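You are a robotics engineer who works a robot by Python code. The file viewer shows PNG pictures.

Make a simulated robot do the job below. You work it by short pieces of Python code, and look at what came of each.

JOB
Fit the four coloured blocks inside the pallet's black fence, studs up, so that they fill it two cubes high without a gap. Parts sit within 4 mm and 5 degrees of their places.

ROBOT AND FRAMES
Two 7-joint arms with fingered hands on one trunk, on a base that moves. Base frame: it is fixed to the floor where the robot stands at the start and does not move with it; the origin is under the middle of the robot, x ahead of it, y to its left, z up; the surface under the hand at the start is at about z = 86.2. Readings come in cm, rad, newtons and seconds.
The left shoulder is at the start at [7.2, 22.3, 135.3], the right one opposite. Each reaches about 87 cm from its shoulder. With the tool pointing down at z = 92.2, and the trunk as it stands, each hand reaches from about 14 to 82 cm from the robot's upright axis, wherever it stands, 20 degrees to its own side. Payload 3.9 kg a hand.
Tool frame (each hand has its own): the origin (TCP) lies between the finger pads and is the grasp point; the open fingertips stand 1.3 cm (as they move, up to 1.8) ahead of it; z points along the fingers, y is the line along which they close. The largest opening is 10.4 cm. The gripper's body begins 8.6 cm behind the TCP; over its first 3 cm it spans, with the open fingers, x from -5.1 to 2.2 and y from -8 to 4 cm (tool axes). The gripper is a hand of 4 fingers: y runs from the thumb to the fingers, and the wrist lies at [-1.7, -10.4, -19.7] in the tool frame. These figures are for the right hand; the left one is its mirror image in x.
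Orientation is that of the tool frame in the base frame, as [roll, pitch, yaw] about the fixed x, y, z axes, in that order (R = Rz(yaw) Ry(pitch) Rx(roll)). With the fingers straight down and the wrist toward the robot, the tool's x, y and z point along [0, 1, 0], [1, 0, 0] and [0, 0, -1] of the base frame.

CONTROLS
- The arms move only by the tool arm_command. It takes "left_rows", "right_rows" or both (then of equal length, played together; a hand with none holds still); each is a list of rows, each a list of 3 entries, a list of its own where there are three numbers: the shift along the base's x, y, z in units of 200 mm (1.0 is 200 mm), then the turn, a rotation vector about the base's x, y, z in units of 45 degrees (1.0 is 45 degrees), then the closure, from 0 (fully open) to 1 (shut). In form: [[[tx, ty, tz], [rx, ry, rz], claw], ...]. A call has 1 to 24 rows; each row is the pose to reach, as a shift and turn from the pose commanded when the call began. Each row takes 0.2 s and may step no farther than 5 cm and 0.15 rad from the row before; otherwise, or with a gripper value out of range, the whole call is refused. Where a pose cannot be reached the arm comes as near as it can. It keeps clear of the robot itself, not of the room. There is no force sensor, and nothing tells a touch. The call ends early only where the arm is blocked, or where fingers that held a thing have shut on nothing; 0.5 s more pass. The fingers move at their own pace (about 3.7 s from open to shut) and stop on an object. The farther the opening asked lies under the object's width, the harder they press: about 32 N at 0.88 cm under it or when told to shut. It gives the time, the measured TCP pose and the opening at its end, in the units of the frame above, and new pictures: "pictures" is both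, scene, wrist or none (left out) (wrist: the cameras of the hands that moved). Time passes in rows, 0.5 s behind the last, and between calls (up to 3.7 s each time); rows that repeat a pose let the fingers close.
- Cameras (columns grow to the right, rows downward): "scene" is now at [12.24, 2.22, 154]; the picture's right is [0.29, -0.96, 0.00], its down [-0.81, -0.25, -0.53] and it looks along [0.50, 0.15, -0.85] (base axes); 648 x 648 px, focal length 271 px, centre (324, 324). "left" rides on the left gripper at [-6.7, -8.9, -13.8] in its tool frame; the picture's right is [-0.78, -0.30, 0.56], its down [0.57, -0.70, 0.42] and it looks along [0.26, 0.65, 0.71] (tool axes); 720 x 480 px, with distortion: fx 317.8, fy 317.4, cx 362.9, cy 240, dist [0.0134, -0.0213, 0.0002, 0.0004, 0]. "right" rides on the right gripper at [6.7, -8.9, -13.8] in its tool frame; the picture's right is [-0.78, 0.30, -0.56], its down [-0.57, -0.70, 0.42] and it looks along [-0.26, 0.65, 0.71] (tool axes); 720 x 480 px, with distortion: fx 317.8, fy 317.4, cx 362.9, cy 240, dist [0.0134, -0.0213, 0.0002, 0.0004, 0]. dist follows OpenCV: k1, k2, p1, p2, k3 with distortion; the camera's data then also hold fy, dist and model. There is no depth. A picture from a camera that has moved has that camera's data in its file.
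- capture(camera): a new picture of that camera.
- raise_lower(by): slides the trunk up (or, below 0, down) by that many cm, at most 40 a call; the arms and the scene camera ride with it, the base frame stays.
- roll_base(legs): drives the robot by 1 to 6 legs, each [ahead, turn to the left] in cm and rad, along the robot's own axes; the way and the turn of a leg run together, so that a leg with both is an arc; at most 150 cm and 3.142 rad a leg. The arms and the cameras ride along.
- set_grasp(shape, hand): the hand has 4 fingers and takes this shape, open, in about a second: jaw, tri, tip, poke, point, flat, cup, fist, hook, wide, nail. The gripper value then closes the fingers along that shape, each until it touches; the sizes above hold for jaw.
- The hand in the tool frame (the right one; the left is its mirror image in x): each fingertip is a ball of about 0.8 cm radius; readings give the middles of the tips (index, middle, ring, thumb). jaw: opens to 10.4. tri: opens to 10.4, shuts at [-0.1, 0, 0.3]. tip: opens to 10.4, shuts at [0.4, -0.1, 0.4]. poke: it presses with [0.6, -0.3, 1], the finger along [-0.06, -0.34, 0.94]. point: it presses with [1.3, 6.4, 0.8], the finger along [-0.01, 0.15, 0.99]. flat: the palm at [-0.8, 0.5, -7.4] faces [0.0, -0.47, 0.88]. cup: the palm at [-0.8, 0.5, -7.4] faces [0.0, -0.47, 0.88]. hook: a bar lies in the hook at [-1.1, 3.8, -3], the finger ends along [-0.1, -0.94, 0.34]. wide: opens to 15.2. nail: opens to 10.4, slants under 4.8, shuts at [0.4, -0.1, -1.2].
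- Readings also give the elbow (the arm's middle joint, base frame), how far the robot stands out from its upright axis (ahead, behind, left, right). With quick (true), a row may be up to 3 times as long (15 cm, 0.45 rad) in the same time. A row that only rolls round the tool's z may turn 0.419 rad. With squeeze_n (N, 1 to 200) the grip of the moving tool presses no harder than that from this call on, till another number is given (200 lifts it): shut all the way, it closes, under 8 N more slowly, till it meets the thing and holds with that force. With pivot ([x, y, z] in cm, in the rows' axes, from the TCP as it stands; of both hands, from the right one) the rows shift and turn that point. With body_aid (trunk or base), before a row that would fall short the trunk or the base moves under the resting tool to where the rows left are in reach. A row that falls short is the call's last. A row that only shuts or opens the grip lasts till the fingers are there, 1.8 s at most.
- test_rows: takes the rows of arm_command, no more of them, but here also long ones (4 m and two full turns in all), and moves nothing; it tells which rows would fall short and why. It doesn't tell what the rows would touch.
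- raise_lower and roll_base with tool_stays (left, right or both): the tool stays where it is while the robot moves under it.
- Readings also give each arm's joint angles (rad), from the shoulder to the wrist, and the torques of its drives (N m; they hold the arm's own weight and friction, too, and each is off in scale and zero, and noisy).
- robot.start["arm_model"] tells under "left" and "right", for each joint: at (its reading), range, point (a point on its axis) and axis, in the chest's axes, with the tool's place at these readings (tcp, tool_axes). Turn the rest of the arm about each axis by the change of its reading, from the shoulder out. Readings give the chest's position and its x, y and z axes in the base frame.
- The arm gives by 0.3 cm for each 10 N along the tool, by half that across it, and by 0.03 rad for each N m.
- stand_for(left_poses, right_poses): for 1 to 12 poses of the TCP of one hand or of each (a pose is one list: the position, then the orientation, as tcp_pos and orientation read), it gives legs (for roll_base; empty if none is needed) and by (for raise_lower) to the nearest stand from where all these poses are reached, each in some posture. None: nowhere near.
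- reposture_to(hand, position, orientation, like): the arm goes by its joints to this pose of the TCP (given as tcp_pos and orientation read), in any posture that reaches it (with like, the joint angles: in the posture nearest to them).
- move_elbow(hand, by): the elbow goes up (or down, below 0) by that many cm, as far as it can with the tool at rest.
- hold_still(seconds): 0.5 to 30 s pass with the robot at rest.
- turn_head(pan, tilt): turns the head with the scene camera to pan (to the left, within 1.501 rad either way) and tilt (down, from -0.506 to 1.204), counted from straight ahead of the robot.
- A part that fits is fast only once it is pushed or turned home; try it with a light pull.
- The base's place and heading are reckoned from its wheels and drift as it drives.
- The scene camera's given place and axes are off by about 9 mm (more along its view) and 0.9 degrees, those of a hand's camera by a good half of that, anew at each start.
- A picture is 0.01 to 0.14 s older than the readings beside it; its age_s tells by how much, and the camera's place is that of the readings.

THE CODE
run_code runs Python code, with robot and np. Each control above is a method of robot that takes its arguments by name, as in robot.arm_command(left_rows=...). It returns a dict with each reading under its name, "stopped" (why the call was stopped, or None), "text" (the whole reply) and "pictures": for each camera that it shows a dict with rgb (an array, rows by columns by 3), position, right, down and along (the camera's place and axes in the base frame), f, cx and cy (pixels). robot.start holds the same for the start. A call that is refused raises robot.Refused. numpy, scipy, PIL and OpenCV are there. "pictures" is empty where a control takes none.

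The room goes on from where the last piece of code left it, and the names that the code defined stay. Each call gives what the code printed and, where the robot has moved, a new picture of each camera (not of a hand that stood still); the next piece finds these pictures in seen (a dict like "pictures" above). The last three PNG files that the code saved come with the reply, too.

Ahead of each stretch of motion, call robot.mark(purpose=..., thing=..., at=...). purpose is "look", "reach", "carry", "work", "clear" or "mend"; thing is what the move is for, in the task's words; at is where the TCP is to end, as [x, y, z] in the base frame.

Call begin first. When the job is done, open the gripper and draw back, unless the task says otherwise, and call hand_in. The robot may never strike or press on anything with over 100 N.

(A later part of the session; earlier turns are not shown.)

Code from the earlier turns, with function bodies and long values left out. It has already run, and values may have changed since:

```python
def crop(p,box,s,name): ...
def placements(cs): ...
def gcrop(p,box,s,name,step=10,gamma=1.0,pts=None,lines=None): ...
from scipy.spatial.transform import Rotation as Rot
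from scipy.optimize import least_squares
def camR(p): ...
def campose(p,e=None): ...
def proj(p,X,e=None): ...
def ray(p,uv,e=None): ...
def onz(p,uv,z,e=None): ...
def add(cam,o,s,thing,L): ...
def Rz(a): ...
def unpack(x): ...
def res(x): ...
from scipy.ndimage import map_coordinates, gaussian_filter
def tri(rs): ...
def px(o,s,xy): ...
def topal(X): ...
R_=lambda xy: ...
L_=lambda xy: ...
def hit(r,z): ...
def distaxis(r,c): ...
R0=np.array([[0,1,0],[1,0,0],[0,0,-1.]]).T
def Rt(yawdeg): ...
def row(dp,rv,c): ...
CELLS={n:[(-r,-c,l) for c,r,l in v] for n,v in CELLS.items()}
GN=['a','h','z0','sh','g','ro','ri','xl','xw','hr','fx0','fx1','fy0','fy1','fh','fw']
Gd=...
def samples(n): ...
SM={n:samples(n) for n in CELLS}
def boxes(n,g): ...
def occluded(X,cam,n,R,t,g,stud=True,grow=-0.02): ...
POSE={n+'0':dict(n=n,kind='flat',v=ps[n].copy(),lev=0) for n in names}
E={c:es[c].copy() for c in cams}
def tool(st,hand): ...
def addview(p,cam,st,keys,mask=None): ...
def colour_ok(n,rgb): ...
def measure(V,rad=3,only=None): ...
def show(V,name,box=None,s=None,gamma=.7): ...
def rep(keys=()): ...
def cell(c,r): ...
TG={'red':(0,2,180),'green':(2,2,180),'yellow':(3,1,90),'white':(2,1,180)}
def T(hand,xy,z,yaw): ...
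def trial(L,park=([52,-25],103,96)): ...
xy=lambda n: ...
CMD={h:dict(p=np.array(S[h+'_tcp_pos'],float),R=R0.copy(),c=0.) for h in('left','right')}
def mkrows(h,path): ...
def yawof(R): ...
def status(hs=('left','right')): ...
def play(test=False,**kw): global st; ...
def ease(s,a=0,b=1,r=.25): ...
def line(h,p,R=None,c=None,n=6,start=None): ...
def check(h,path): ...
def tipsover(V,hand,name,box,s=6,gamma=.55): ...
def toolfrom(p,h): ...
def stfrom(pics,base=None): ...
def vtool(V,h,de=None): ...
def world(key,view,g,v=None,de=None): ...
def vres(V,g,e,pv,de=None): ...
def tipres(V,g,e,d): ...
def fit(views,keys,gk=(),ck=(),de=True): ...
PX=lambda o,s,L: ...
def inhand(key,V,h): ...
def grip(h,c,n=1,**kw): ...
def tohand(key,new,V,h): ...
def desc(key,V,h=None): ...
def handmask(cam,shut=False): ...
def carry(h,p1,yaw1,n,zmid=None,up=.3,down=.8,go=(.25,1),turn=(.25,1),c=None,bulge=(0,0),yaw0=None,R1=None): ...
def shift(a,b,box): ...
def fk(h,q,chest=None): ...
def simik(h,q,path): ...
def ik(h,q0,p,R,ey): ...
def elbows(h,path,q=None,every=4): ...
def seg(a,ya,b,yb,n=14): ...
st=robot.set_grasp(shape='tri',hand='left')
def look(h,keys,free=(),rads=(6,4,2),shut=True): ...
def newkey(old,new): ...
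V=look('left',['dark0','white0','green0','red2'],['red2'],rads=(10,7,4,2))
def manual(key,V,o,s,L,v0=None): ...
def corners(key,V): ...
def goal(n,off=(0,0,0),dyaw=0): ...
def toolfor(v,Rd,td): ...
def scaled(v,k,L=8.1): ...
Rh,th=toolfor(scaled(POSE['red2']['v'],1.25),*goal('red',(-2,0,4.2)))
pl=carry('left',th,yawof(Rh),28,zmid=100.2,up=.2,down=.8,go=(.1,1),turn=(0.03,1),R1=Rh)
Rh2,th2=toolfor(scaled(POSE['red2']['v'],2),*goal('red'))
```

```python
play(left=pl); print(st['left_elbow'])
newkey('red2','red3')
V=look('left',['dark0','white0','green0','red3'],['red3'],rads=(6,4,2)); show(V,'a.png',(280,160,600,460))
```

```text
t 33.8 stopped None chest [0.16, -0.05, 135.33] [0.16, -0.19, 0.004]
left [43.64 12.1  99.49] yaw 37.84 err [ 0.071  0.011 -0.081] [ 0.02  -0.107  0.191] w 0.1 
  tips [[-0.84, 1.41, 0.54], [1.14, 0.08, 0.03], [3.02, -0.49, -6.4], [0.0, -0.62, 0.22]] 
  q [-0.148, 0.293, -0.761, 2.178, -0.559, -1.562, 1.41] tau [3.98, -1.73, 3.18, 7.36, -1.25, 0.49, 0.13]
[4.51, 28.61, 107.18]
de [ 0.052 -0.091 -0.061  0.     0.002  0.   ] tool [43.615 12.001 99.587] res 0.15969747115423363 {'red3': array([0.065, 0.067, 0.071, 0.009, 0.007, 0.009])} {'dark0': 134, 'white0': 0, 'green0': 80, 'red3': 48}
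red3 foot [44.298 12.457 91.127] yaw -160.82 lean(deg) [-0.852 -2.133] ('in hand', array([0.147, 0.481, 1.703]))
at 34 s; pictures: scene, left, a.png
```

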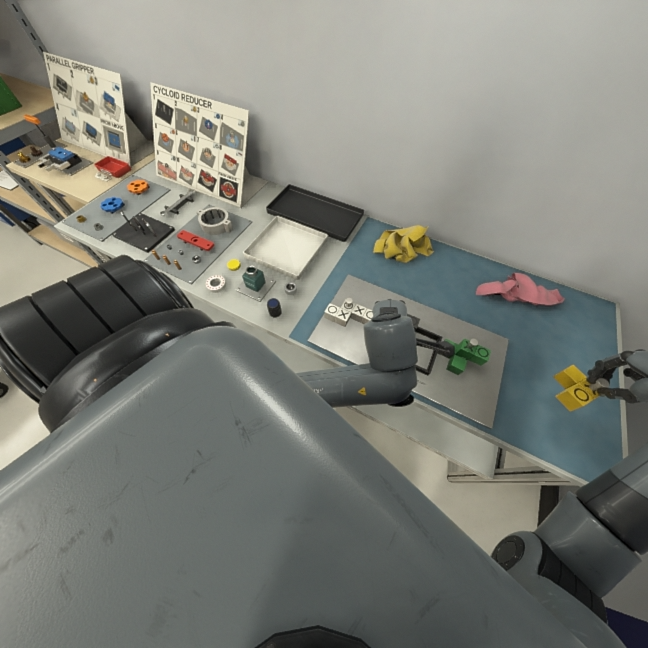

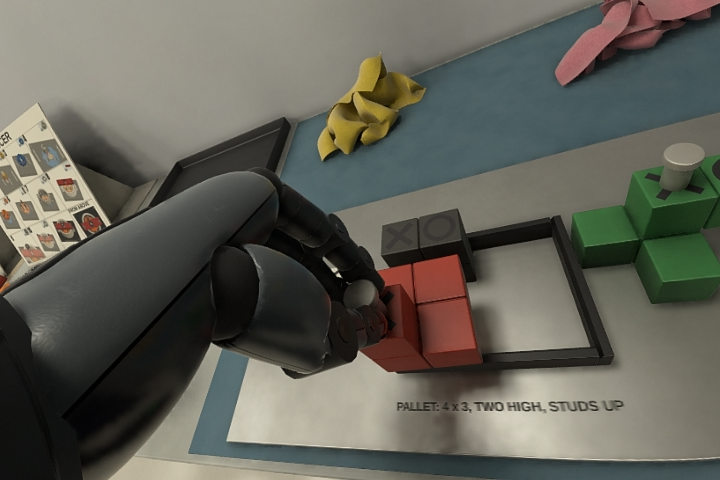

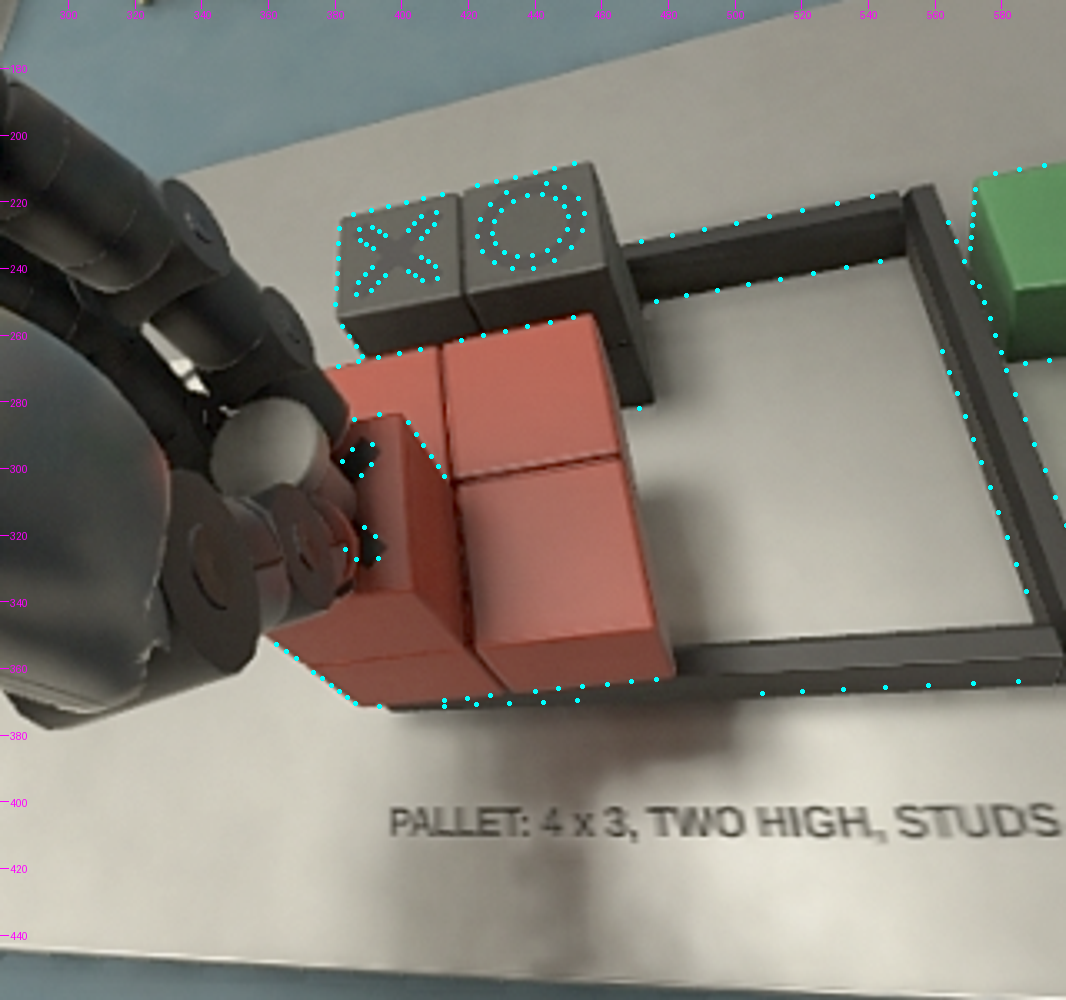

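```python
def addseams(n):
    cs=CELLS[n]; I=np.eye(3,dtype=int); s=SM[n]; new=[]
    for c in cs:
        c=np.array(c)
        for j in range(3):
            if tuple(c+I[j]) not in cs: continue
            for i in range(3):
                if i==j: continue
                k=3-i-j
                for si in(-1,1):
                    if tuple(c+si*I[i]) in cs or tuple(c+I[j]+si*I[i]) in cs: continue
                    for t in np.linspace(-.36,.36,6):
                        p=c+.5*si*I[i]+.5*I[j]+t*I[k]+[0,0,.5]; M=np.zeros((3,len(GN)))
                        M[:,0]=[p[0],p[1],0]; M[:,1]=[0,0,p[2]]; M[:,GN.index('g')]=-si*I[i]*(1 if i<2 else .4)
                        new.append((M,I[k]*1.,'seam',si*I[i]*1.,I[j]*1.))
    for i,key in enumerate(['A','T','kind','n1','n2']): s[key]=np.concatenate([s[key],np.array([o[i] for o in new])])
for n in SM:
    if 'seam' not in SM[n]['kind']: addseams(n)
def colour_ok(n,rgb):
    r,g,b=rgb.T+1
    if n=='red': return r>1.4*g
    if n=='green': return g>1.22*r
    if n=='yellow': return (r>1.45*b)&(g>1.3*b)&(r>g*.95)
    return np.ones(len(r),bool)
def measure(V,rad=3,only=None):
    gv=np.array([Gd[k] for k in GN]); e=E[V['cam']]+V['de']; p=V['p']; cam=campose(p,e)[1]; H,W=p['rgb'].shape[:2]
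    for key in V['keys']:
        if only and key not in only: continue
        n=POSE[key]['n']; s=SM[n]; R,t=world(key,V,Gd); X=(s['A']@gv)@R.T+t
        d=cam-X; d/=np.linalg.norm(d,axis=1)[:,None]
        c1=((s['n1']@R.T)*d).sum(1); c2=((s['n2']@R.T)*d).sum(1); k=s['kind']
        hi,lo=np.maximum(c1,c2),np.minimum(c1,c2)
        sil=(hi>.07)&(lo<-.02); inner=(lo>.15)&(k=='box')
        flat=np.isin(k,['mark','ffloor','seam'])
        ok=np.where(flat,c1>.15,sil|inner)
        for k2 in V['keys']:
            R2,t2=world(k2,V,Gd); ok&=~occluded(X+(k=='seam')[:,None]*.06*(s['n1']@R.T),cam,POSE[k2]['n'],R2,t2,Gd,stud=~((k=='head')&(k2==key)),grow=-0.02 if k2==key else 0.06)
        uv=proj(p,X,e); tg=proj(p,X+.05*s['T']@R.T,e)-uv; tg/=np.linalg.norm(tg,axis=1)[:,None]; nr=np.c_[-tg[:,1],tg[:,0]]
        outv=np.where(flat[:,None],s['n2'],s['n1']+s['n2'])
        nr*=np.where(((proj(p,X+.05*outv@R.T,e)-uv)*nr).sum(1)<0,-1,1)[:,None]
        ok&=(uv[:,0]>4)&(uv[:,0]<W-5)&(uv[:,1]>4)&(uv[:,1]<H-5)&((X-cam)@camR(p)[:,2]>3)
        if V['mask'] is not None: ok&=~V['mask'][np.clip(uv[:,1].astype(int),0,H-1),np.clip(uv[:,0].astype(int),0,W-1)]
        if V['cam']=='scene': ok&=(k!='mark')&~inner
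        idx=np.where(ok)[0]; ts=np.arange(-rad-1.5,rad+1.51,.25); M=[]
        for i in idx:
            q=uv[i]+ts[:,None,None]*nr[i]+np.array([-1,0,1])[None,:,None]*tg[i]*(.5 if k[i] in('mark','head') else 1)
            pr=np.stack([map_coordinates(V['img'][...,c],[q[...,1],q[...,0]],order=1,mode='nearest').mean(1) for c in range(3)],1)
            df=pr[8:-4]-pr[4:-8]; tt=ts[6:-6]
            if k[i]=='seam': L=pr.sum(1)/3**.5; gr=(L[12:]+L[:-12])/2-L[6:-6]
            else: gr=df.sum(1)/3**.5 if k[i] in('mark','ffloor','ftop') else np.linalg.norm(df,axis=1)
            j=np.argmax(gr*np.exp(-(tt/rad)**2/2))
            while 0<j<len(gr)-1 and max(gr[j-1],gr[j+1])>gr[j]: j+=1 if gr[j+1]>gr[j-1] else -1
            if j in(0,len(gr)-1) or gr[j]<4: continue
            o=tt[j]+.25*.5*(gr[j-1]-gr[j+1])/(gr[j-1]-2*gr[j]+gr[j+1]-1e-9)
            m=uv[i]+o*nr[i]
            if k[i] in('box','low','mark','seam'):
                w=np.round(m+nr[i]*(2 if k[i]=='mark' else -2)).astype(int)
                if not colour_ok(n,p['rgb'][np.clip(w[1],0,H-1),np.clip(w[0],0,W-1)][None].astype(float))[0]: continue
            M.append((i,*m,*nr[i],(0.5 if k[i] in('low','head') or inner[i] else 1)*min(1,gr[j]/12)))
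        V['M'][key]=np.array(M).reshape(-1,6)
def offs(key,V):
    n=POSE[key]['n']; R,t=world(key,V,Gd); Rd,td=goal(n); Pm=Rz(POSE['dark0']['v'][2])
    print(key,'off its place (ahead,left,up)',Pm.T@(t-td),'turn(deg)',np.degrees(Pm.T@Rot.from_matrix(R@Rd.T).as_rotvec()))
VR2=addview(robot.capture(camera='right')['pictures']['right'],'right',st,['dark0','green0','red3','yellow2'],handmask('right',True)); VR2['pair']=V
for rad in(3,2): measure(V,rad); sd=fit([V],['red3'])
offs('red3',V); print(sd[1])
for rad in(3,2): measure(V,2); measure(VR2,rad); sd=fit([V,VR2],['red3'])
offs('red3',V); print(sd[1])
show(V,'a.png',(340,190,520,390)); show(VR2,'b.png',(0,0,260,210))
```

```text
red3 off its place (ahead,left,up) [-1.807  0.175  4.228] turn(deg) [ 2.174 -1.586  3.556]
{'red3': array([0.049, 0.04 , 0.07 , 0.006, 0.006, 0.006])}
red3 off its place (ahead,left,up) [-1.778  0.204  4.187] turn(deg) [ 2.32  -1.676  3.683]
{'red3': array([0.038, 0.032, 0.044, 0.006, 0.005, 0.005])}
at 34 s; pictures: a.png, b.png
```

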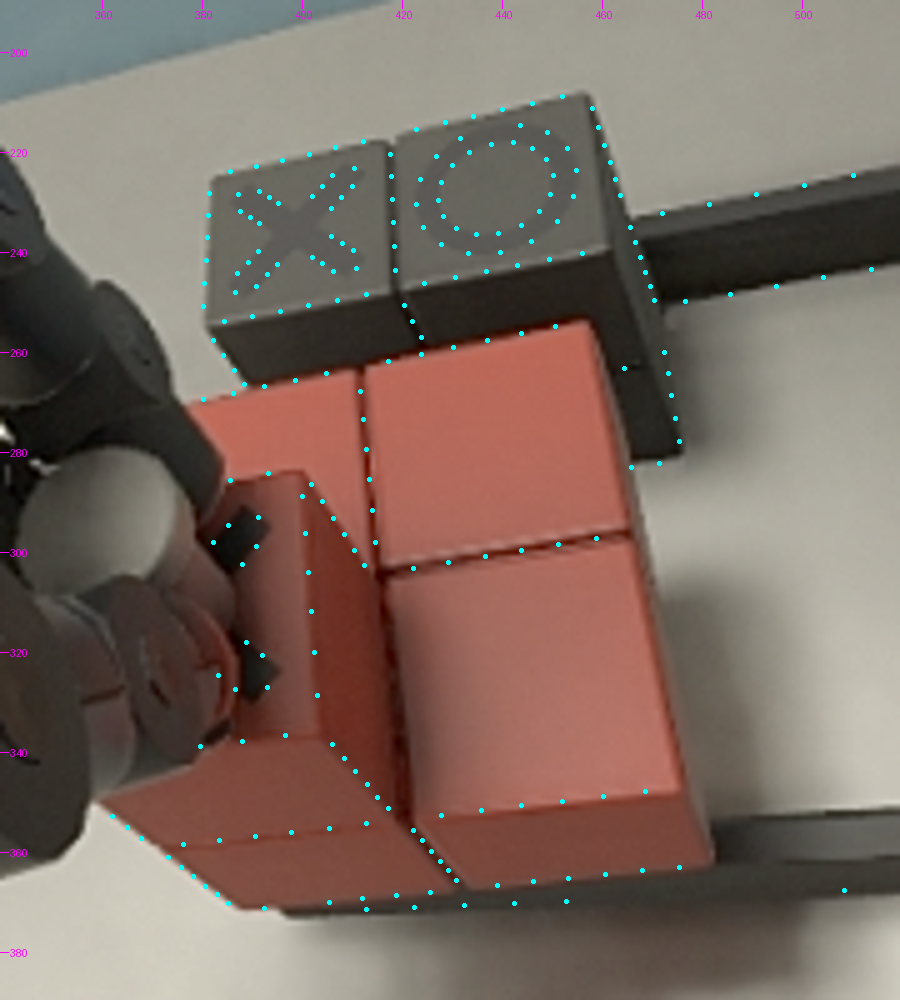

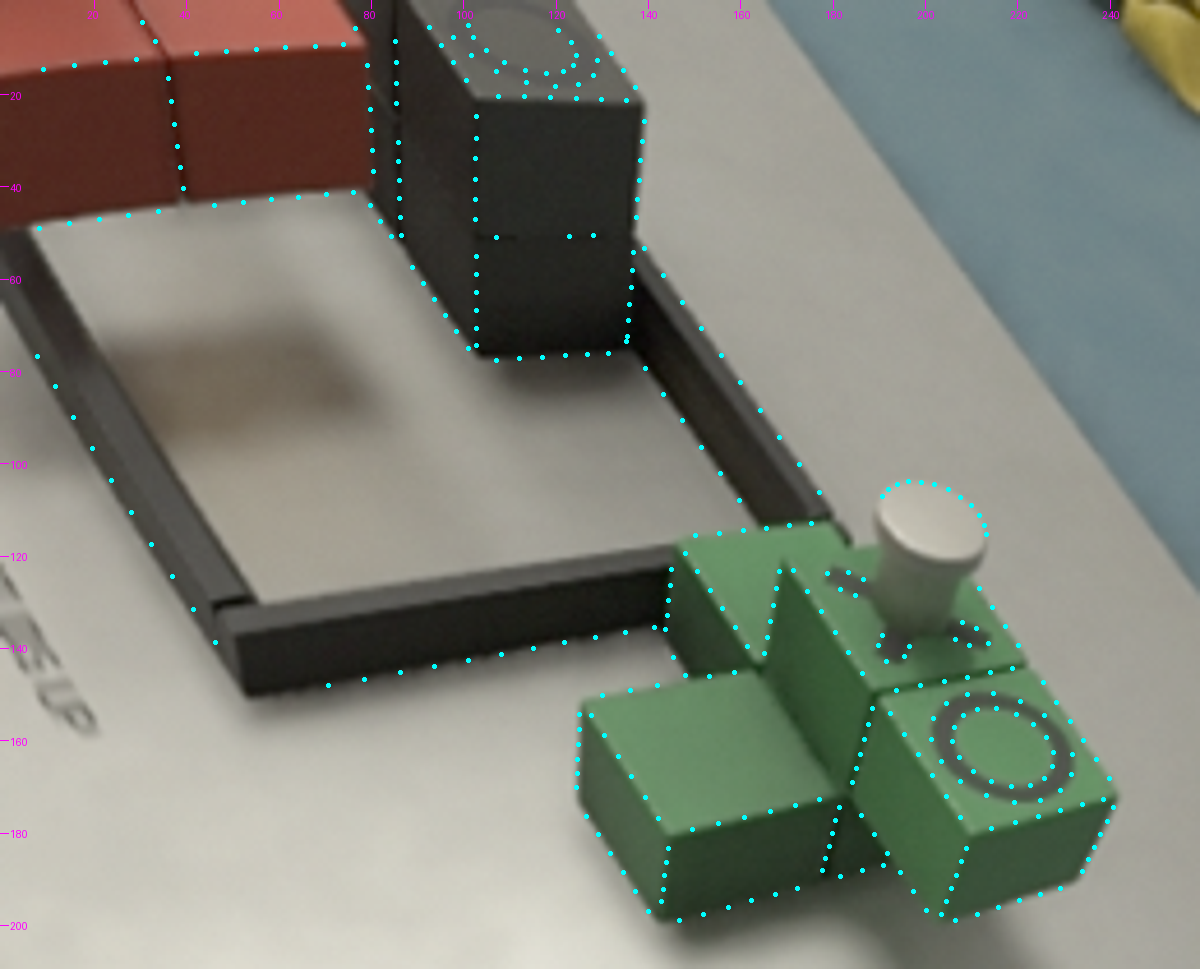

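```python
def aim(key,V,h,off,dyaw=0,extra=(0,0,0)):
    R,t=world(key,V,Gd); Rd,td=goal(POSE[key]['n'],off,dyaw)
    Rd=Rot.from_rotvec(Rz(POSE['dark0']['v'][2])@np.radians(extra)).as_matrix()@Rd
    D=Rd@R.T; return D@(CMD[h]['p']-t)+td, D@CMD[h]['R']
def look2(h,static,key,rads=(6,4,2),other=None,okeys=()):
    V=addview(robot.capture(camera=h)['pictures'][h],h,st,static+[key],handmask(h,True)); Vs=[V]
    for rad in rads: measure(V,rad); sd=fit([V],[key])
    if other:
        W=addview(robot.capture(camera=other)['pictures'][other],other,st,static+[key]+list(okeys),handmask(other,True)); W['pair']=V; Vs.append(W)
        for rad in(3,2): measure(V,2); measure(W,rad); sd=fit(Vs,[key])
    offs(key,V); print('in hand',inhand(key,V,h),np.degrees(POSE[key]['v'][3:]),'sd',sd[1][key],'de',V['de'],'n',len(V['M'][key]),'res',np.median(abs(vres(V,Gd,E[h]+V['de'],{}))))
    return Vs
p,R=aim('red3',V,'left',(-.2,-.1,2.5))
play(left=line('left',p,R,n=7))
newkey('red3','red4'); V,W=look2('left',['dark0','green0'],'red4',other='right'); show(V,'a.png',(340,190,520,390)); show(W,'b.png',(0,0,260,210))
```

```text
t 35.5 stopped None chest [0.16, -0.05, 135.33] [0.16, -0.19, 0.004]
left [45.33 12.61 97.9 ] yaw 34.33 err [ 0.029 -0.056 -0.007] [-0.031 -0.012  0.303] w 0.1 
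  tips [[-0.84, 1.41, 0.54], [1.16, -0.09, 0.05], [3.02, -0.49, -6.4], [-0.09, -0.79, 0.32]] 
  q [-0.141, 0.318, -0.691, 2.147, -0.433, -1.459, 1.365] tau [4.65, -2.12, 3.48, 7.55, -1.32, 0.49, 0.22]
red4 off its place (ahead,left,up) [-0.226 -0.2    2.579] turn(deg) [0.206 0.443 1.982]
in hand [0.123 0.473 1.711] [ 13.487   1.393 163.52 ] sd [0.035 0.029 0.043 0.005 0.005 0.005] de [ 0.04  -0.058 -0.033  0.     0.001  0.   ] n 93 res 0.22352611617920187
at 35 s; pictures: scene, left, a.png, b.png
```

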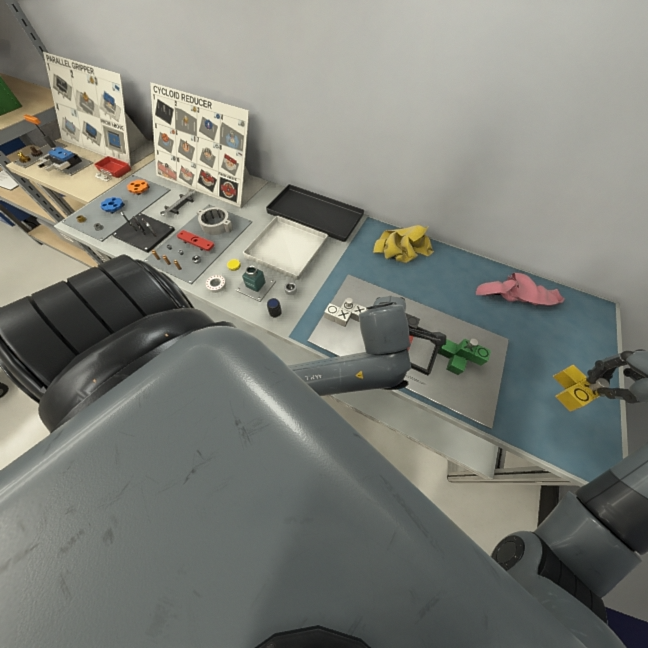

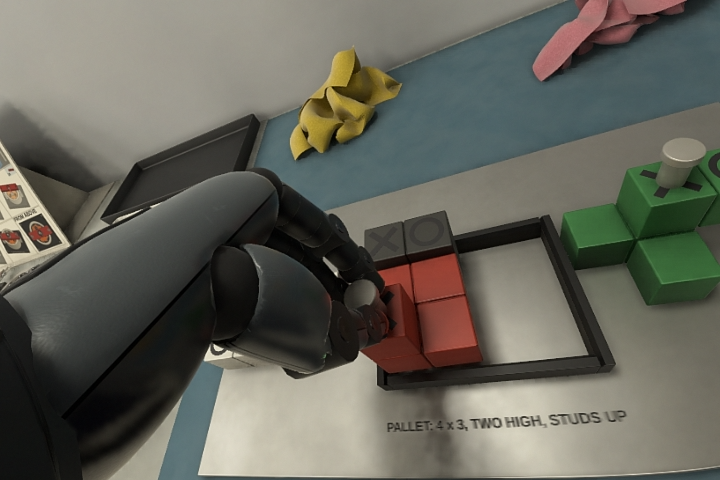

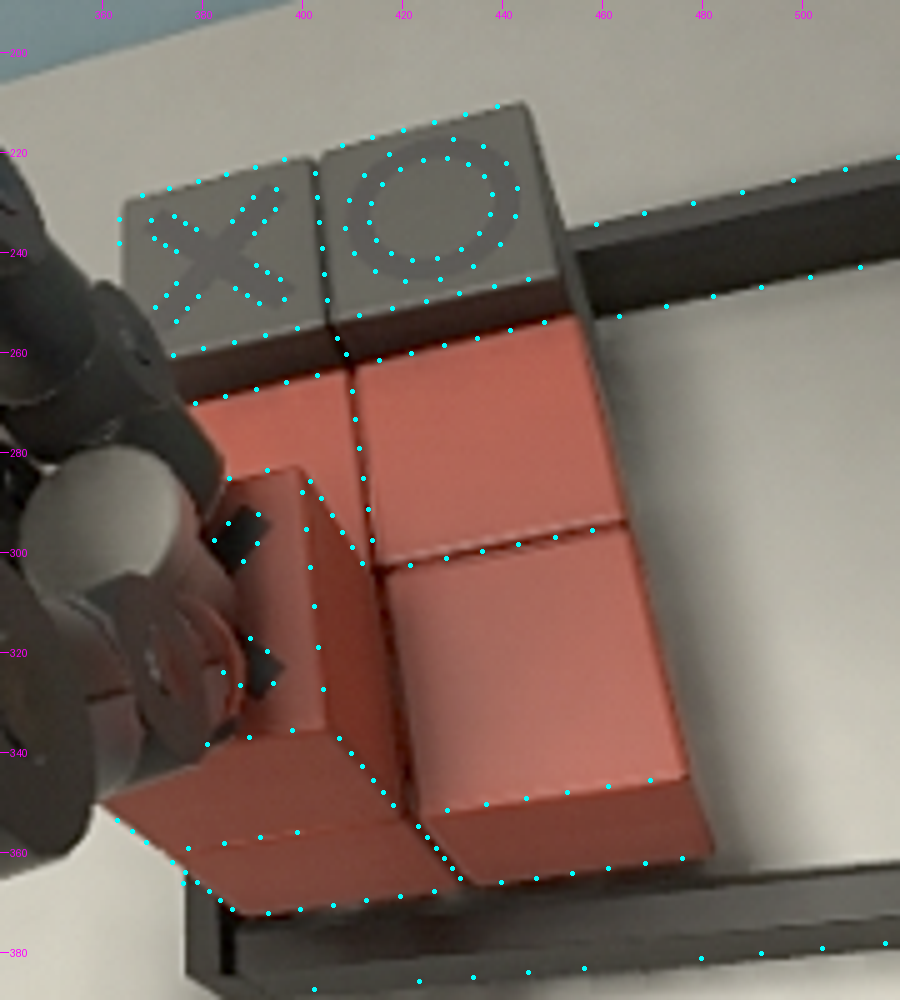

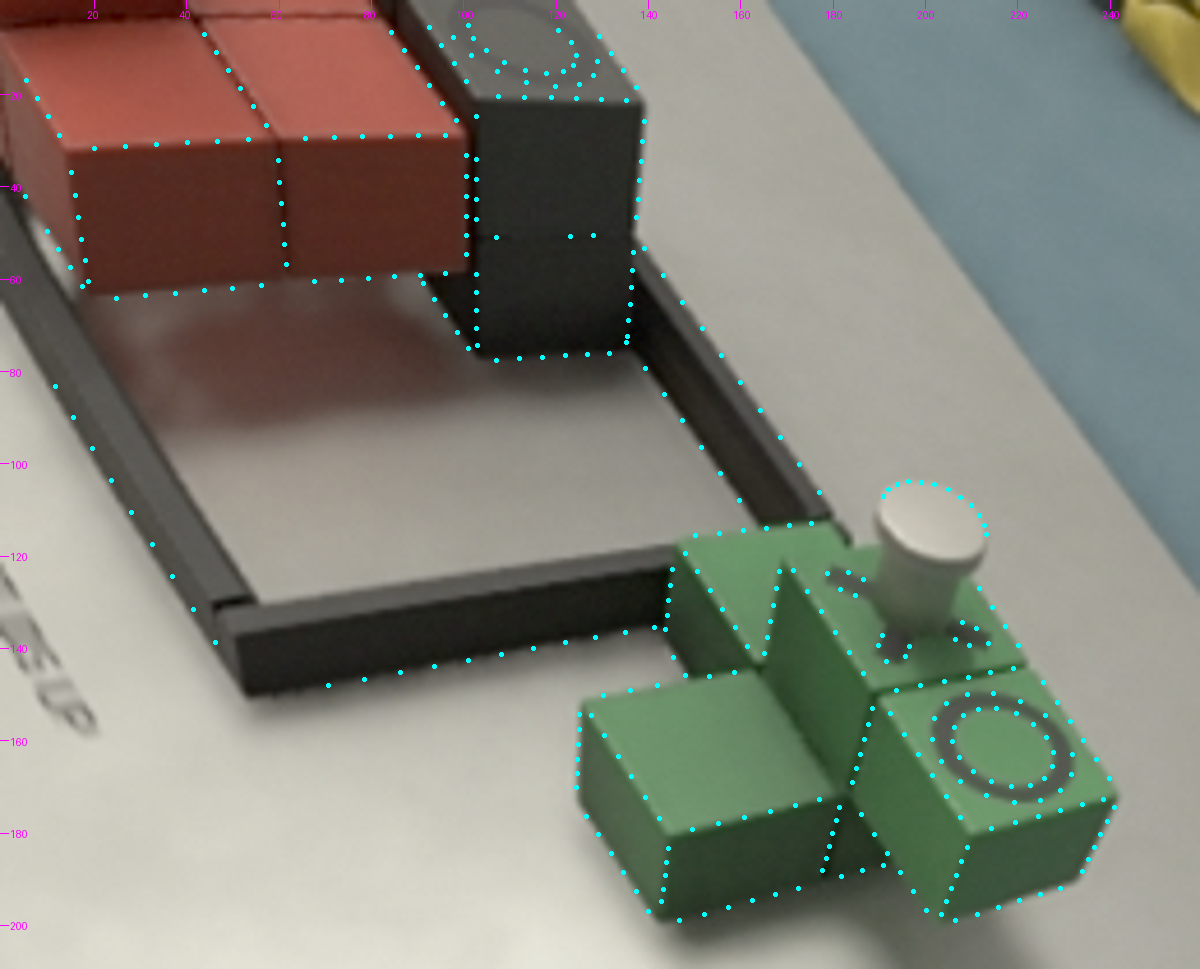

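```python
p,R=aim('red4',V,'left',(-.03,0.0,2.2),dyaw=-.5)
a=line('left',p,R,n=3); b=line('left',p+[0,0,-2.22],R,n=7,start=dict(p=p,R=R,c=1.))
play(left=a+b)
newkey('red4','red5'); V,W=look2('left',['dark0','green0'],'red5',other='right'); show(V,'a.png',(340,190,520,390)); show(W,'b.png',(0,0,260,210))
```

```text
t 37.6 stopped None chest [0.18, -0.05, 135.32] [0.16, -0.19, 0.004]
left [45.45 12.75 95.37] yaw 31.62 err [ 0.081 -0.202  0.068] [-0.404 -0.203  0.056] w 0.11 
  tips [[-0.84, 1.41, 0.54], [1.16, -0.09, 0.05], [3.02, -0.49, -6.4], [-0.07, -0.76, 0.31]] 
  q [-0.164, 0.361, -0.693, 2.1, -0.415, -1.344, 1.382] tau [4.71, -1.49, 3.69, 7.37, -1.15, 0.46, 0.12]
red5 off its place (ahead,left,up) [ 0.03  -0.029 -0.021] turn(deg) [ 0.342 -0.214 -0.49 ]
in hand [0.158 0.475 1.705] [ 14.014   1.042 163.751] sd [0.04  0.038 0.041 0.007 0.005 0.005] de [ 0.087 -0.055  0.022  0.     0.002 -0.001] n 73 res 0.26902132556052777
at 38 s; pictures: scene, left, a.png, b.png
```

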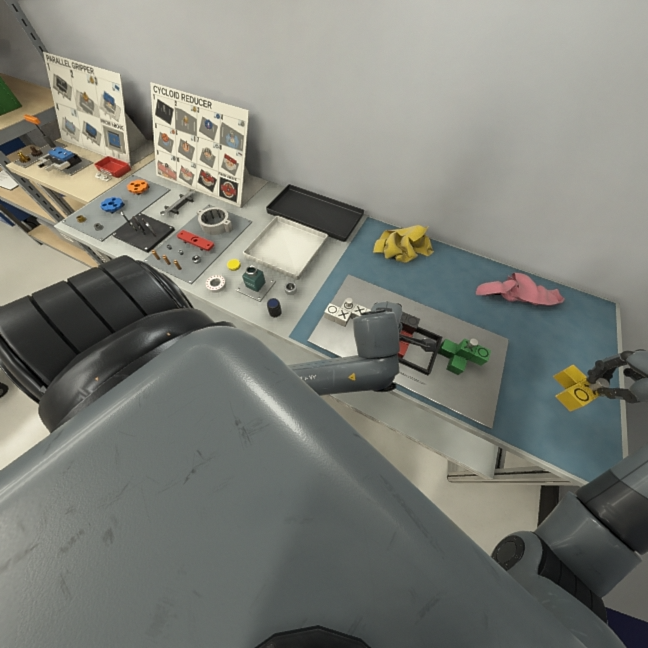

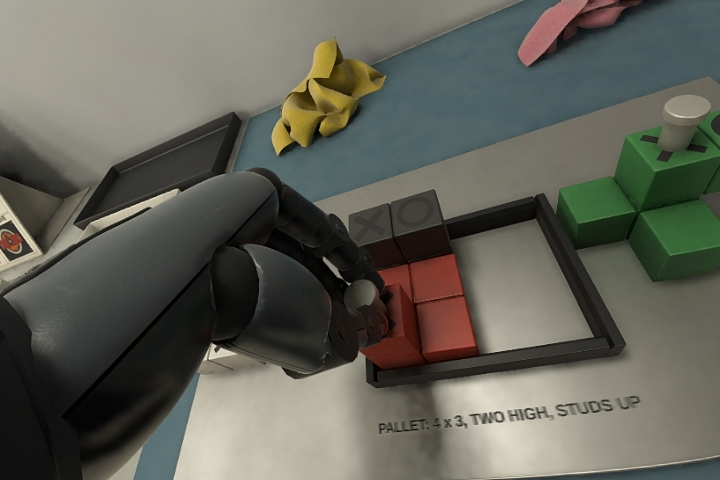

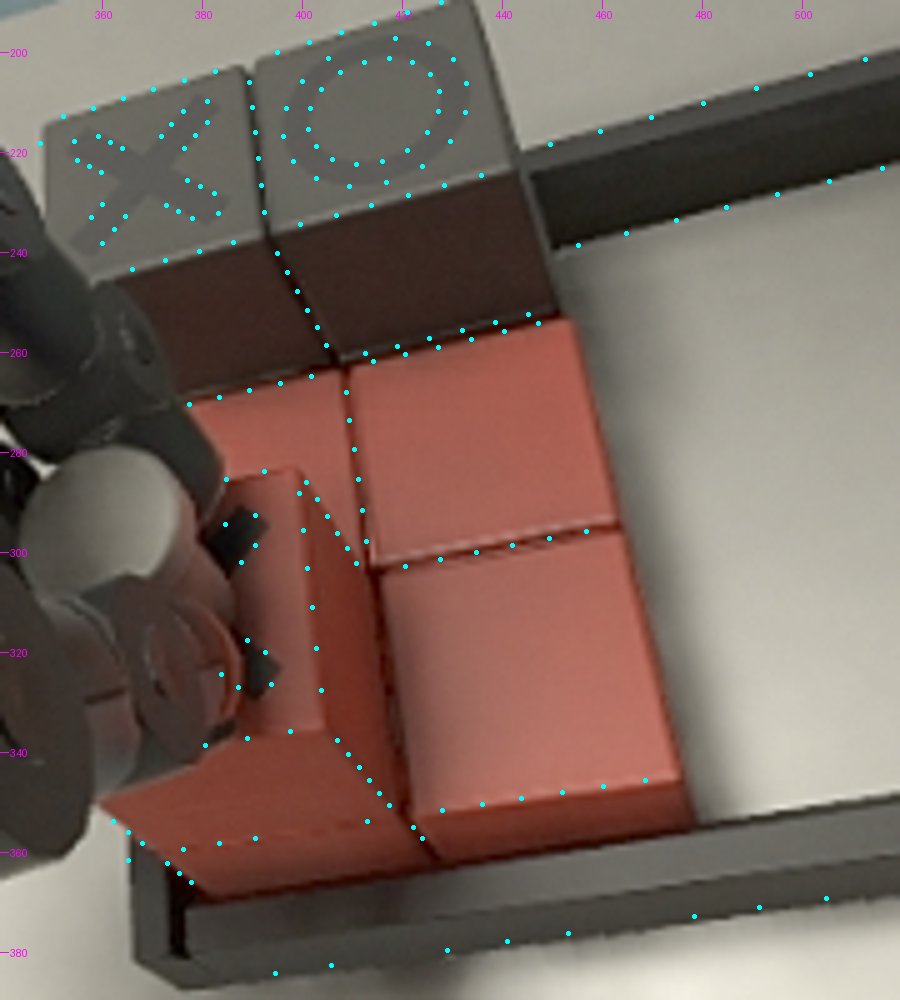

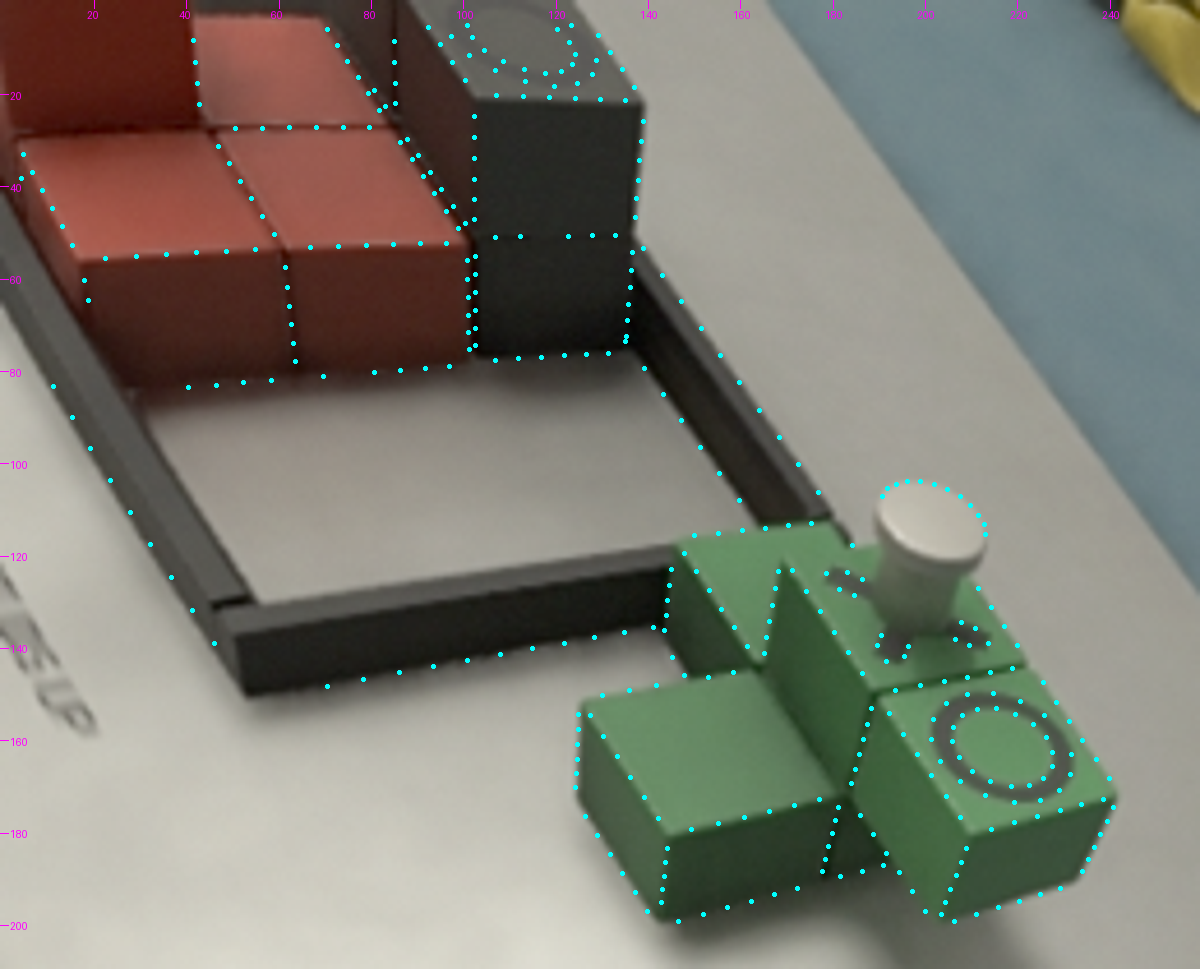

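```python
C=CMD['left']; pr1=C['p']+Rz(POSE['dark0']['v'][2])@[-.05,.15,0]
robot.mark(purpose='clear',thing='red block',at=[float(pr1[0]),float(pr1[1]),99.3])
a=line('left',pr1,c=.55,n=4); a+=[a[-1]]*4
b=line('left',np.r_[pr1[:2],99.3],c=.48,n=5,start=dict(p=pr1,R=C['R'],c=.5))
play(left=a+b)
if not st['stopped']:
    g=POSE['green0']['v']; robot.mark(purpose='reach',thing='green block',at=[float(g[0]),float(g[1]),93.0])
    play(left=line('left',[g[0],g[1]-.05,98.6],Rt(np.degrees(g[2])),n=11)); print(st['left_elbow'])
    POSE['redF']=dict(n='red',kind='flat',lev=0,v=np.r_[cell(0,2),POSE['dark0']['v'][2]+np.pi])
    V=look('left',['dark0','green0','redF'],['green0'],shut=False)
    W=look('right',['dark0','green0','redF','yellow2'],['redF','yellow2'],rads=(3,2)); offs('redF',W)
    show(V,'a.png'); show(W,'b.png',(0,0,260,210))
```

```text
t 41.8 stopped None chest [0.16, -0.07, 135.32] [0.16, -0.19, 0.004]
left [45.3  12.93 99.42] yaw 31.52 err [ 0.019 -0.153  0.12 ] [-0.07   0.13  -0.028] w 5.38 
  tips [[-0.99, 3.41, 0.42], [1.12, 3.43, 0.39], [2.97, -0.67, -5.36], [-0.02, -3.57, 0.33]] 
  q [-0.136, 0.339, -0.677, 2.197, -0.391, -1.468, 1.311] tau [4.17, -1.06, 3.44, 6.36, -0.99, 0.28, 0.05]
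t 44.5 stopped None chest [0.15, -0.11, 135.27] [0.16, -0.19, 0.004]
left [57.32 -3.28 98.65] yaw 13.99 err [ 0.115 -0.215  0.05 ] [-0.272  0.145  0.112] w 5.38 
  tips [[-0.99, 3.41, 0.42], [1.12, 3.43, 0.39], [2.97, -0.67, -5.36], [-0.02, -3.57, 0.33]] 
  q [0.642, 0.213, -0.984, 1.555, 0.021, -1.553, 1.361] tau [9.91, -1.59, 8.58, 5.45, -1.06, 0.17, 0.03]
[26.85, 23.89, 113.35]
de [-0.002 -0.112 -0.013  0.     0.001  0.   ] tool [57.346 -3.229 98.696] res 0.20560114350172065 {'green0': array([0.022, 0.029, 0.004])} {'dark0': 144, 'green0': 135, 'redF': 29}
green0 foot [57.185 -2.946 86.906] yaw 13.78 lean(deg) [0. 0.] ('in hand', array([ 0.325, -0.079,  4.99 ]))
de [-0.077 -0.112  0.07  -0.001 -0.     0.001] tool [ 58.09  -24.057 104.937] res 0.19611021406161483 {'redF': array([0.026, 0.045, 0.008]), 'yellow2': array([0.032, 0.031, 0.054, 0.005, 0.005, 0.004])} {'dark0': 117, 'green0': 199, 'redF': 72, 'yellow2': 131}
redF foot [46.078 12.667 86.906] yaw -163.95 lean(deg) [0. 0.] ('in hand', array([35.898, 14.257, 11.275]))
yellow2 foot [ 57.949 -24.182  96.548] yaw 67.95 lean(deg) [3.278 3.369] ('in hand', array([0.052, 0.363, 1.614]))
redF off its place (ahead,left,up) [-0.052 -0.16   0.   ] turn(deg) [0.    0.    0.328]
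at 45 s; pictures: scene, left, a.png, b.png
```

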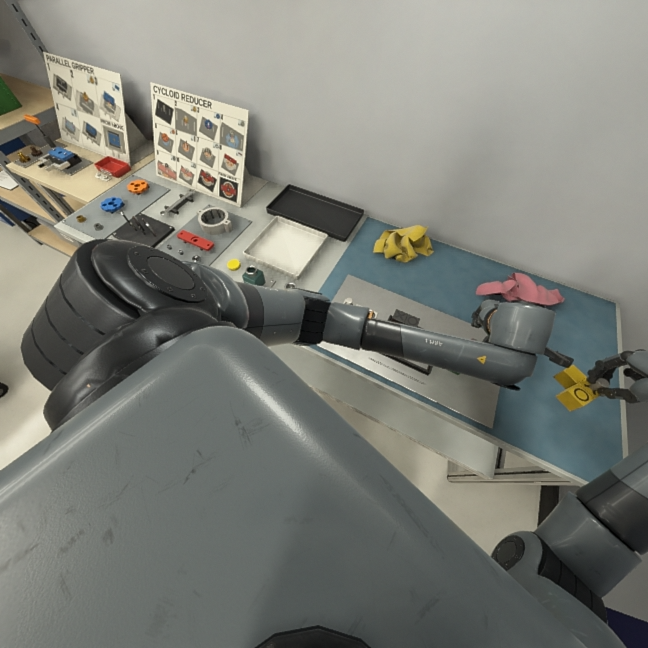

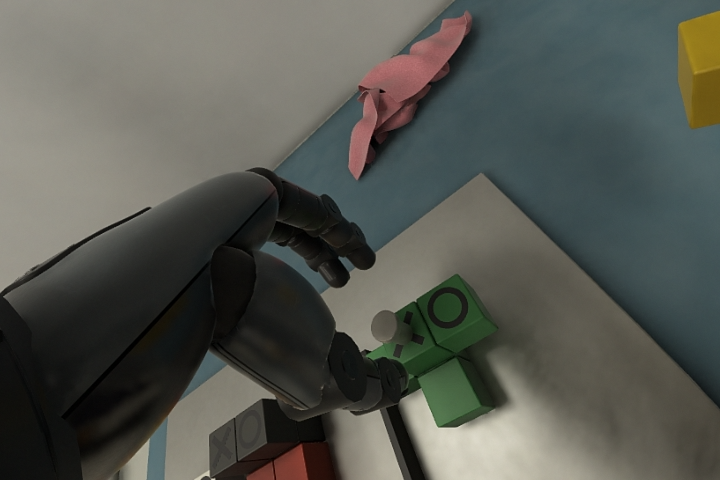

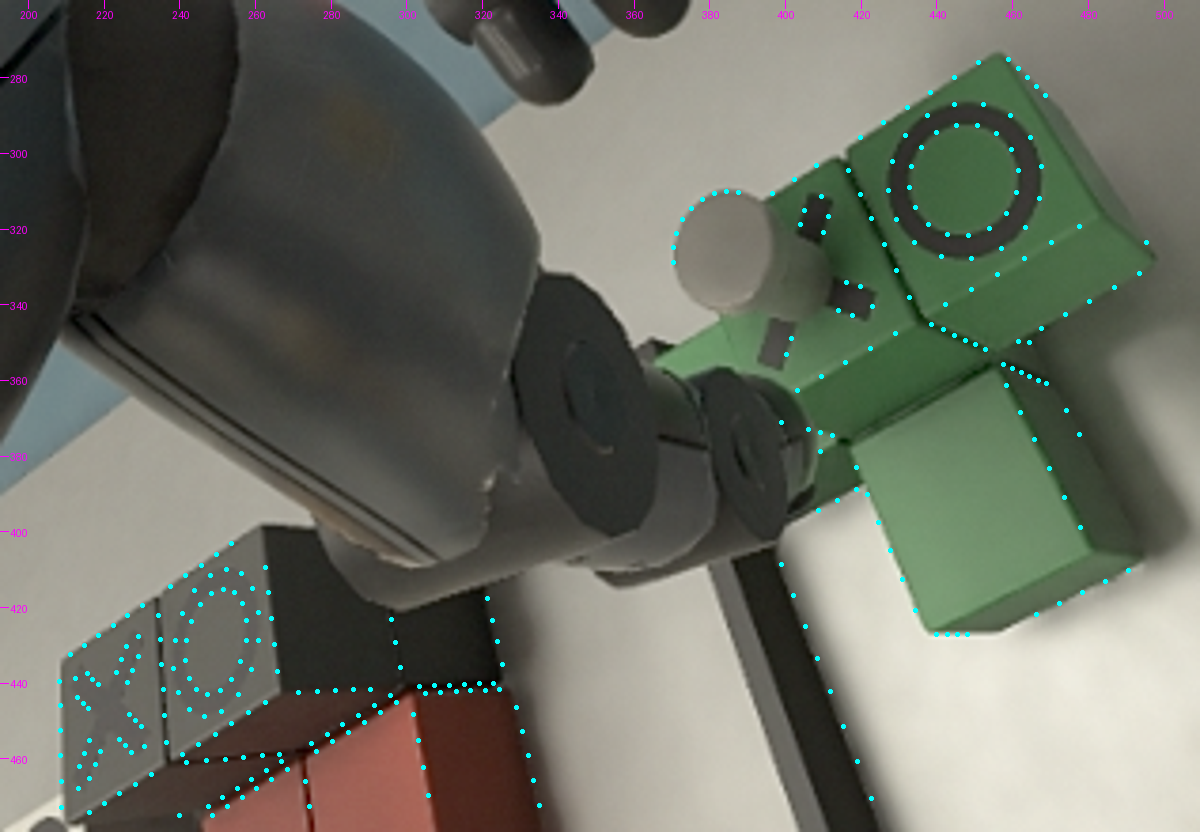

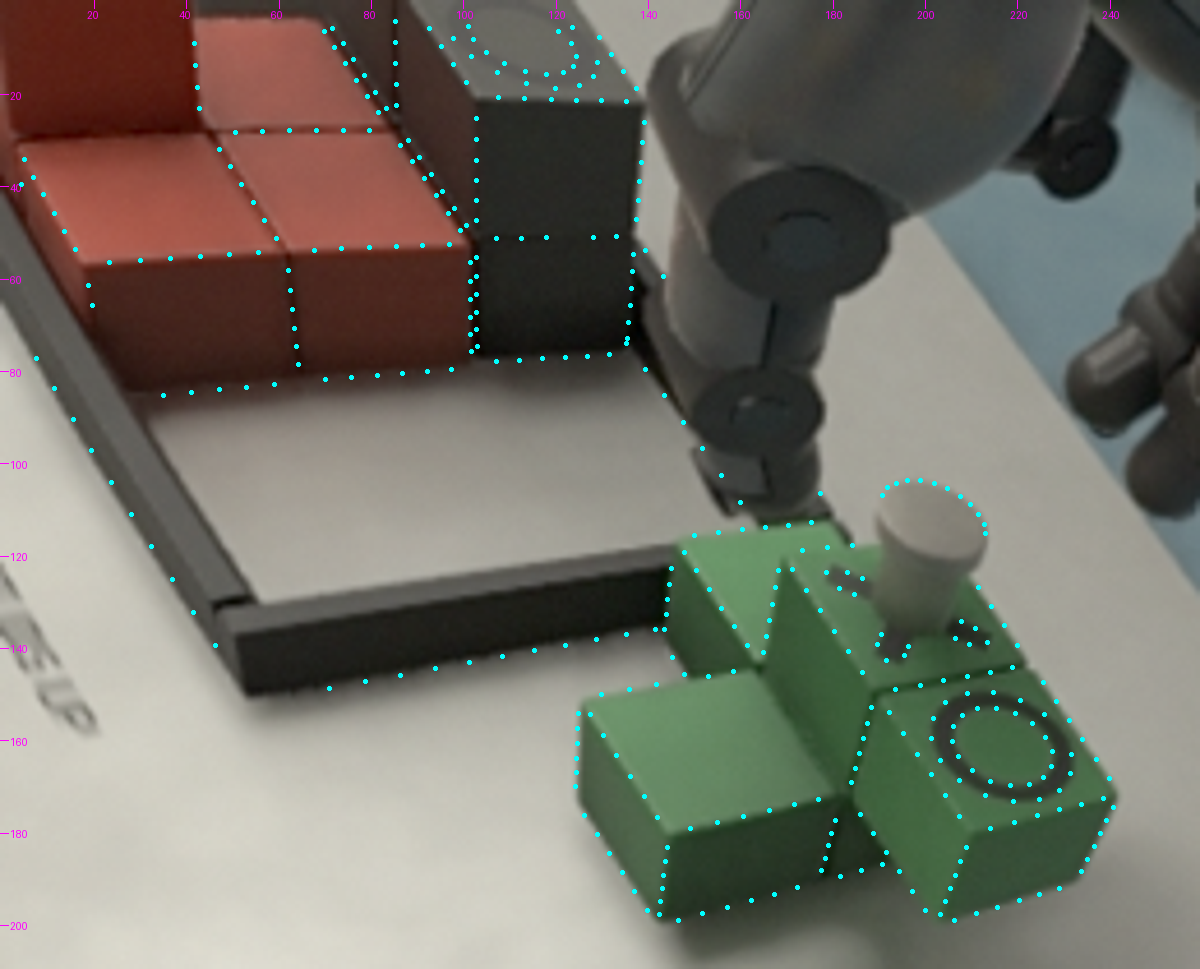

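```python
p=CMD['left']['p']+[-.07,.12,-5.5]; R=CMD['left']['R']
play(left=line('left',p,n=7)+[(p,R,.48)]+[(p,R,1.0)]*2,squeeze_n=20)
tohand('green0','green1',V,'left'); POSE['green1']['v'][2]+=5.5
V,W=look2('left',['dark0','redF'],'green1',other='right'); desc('green1',V,'left'); show(V,'a.png',(320,200,540,420)); show(W,'b.png',(0,0,260,210))
```

```text
t 48.3 stopped None chest [0.14, -0.13, 135.27] [0.16, -0.19, 0.004]
left [57.14 -3.11 93.25] yaw 13.99 err [ 0.005 -0.165  0.15 ] [-0.244  0.033  0.112] w 2.41 
  tips [[-0.91, 1.99, 0.39], [1.08, 1.95, 0.35], [2.98, -0.72, -6.14], [-0.03, -2.48, 0.31]] 
  q [0.597, 0.197, -1.033, 1.438, -0.026, -1.424, 1.408] tau [10.33, -2.29, 8.07, 5.48, -1.08, 0.11, 0.11]
green1 off its place (ahead,left,up) [  6.264 -11.326  -0.078] turn(deg) [  0.534   0.262 178.033]
in hand [ 0.211 -0.134 -0.434] [-0.005  0.276 -0.249] sd [0.02  0.029 0.041 0.004 0.005 0.004] de [-0.044 -0.091 -0.086  0.     0.     0.   ] n 112 res 0.2268370652025967
green1 foot [57.025 -2.917 86.828] yaw 13.75 lean(deg) [0.29  0.251] ('in hand', array([ 0.211, -0.134, -0.434]))
at 48 s; pictures: scene, left, a.png, b.png
```

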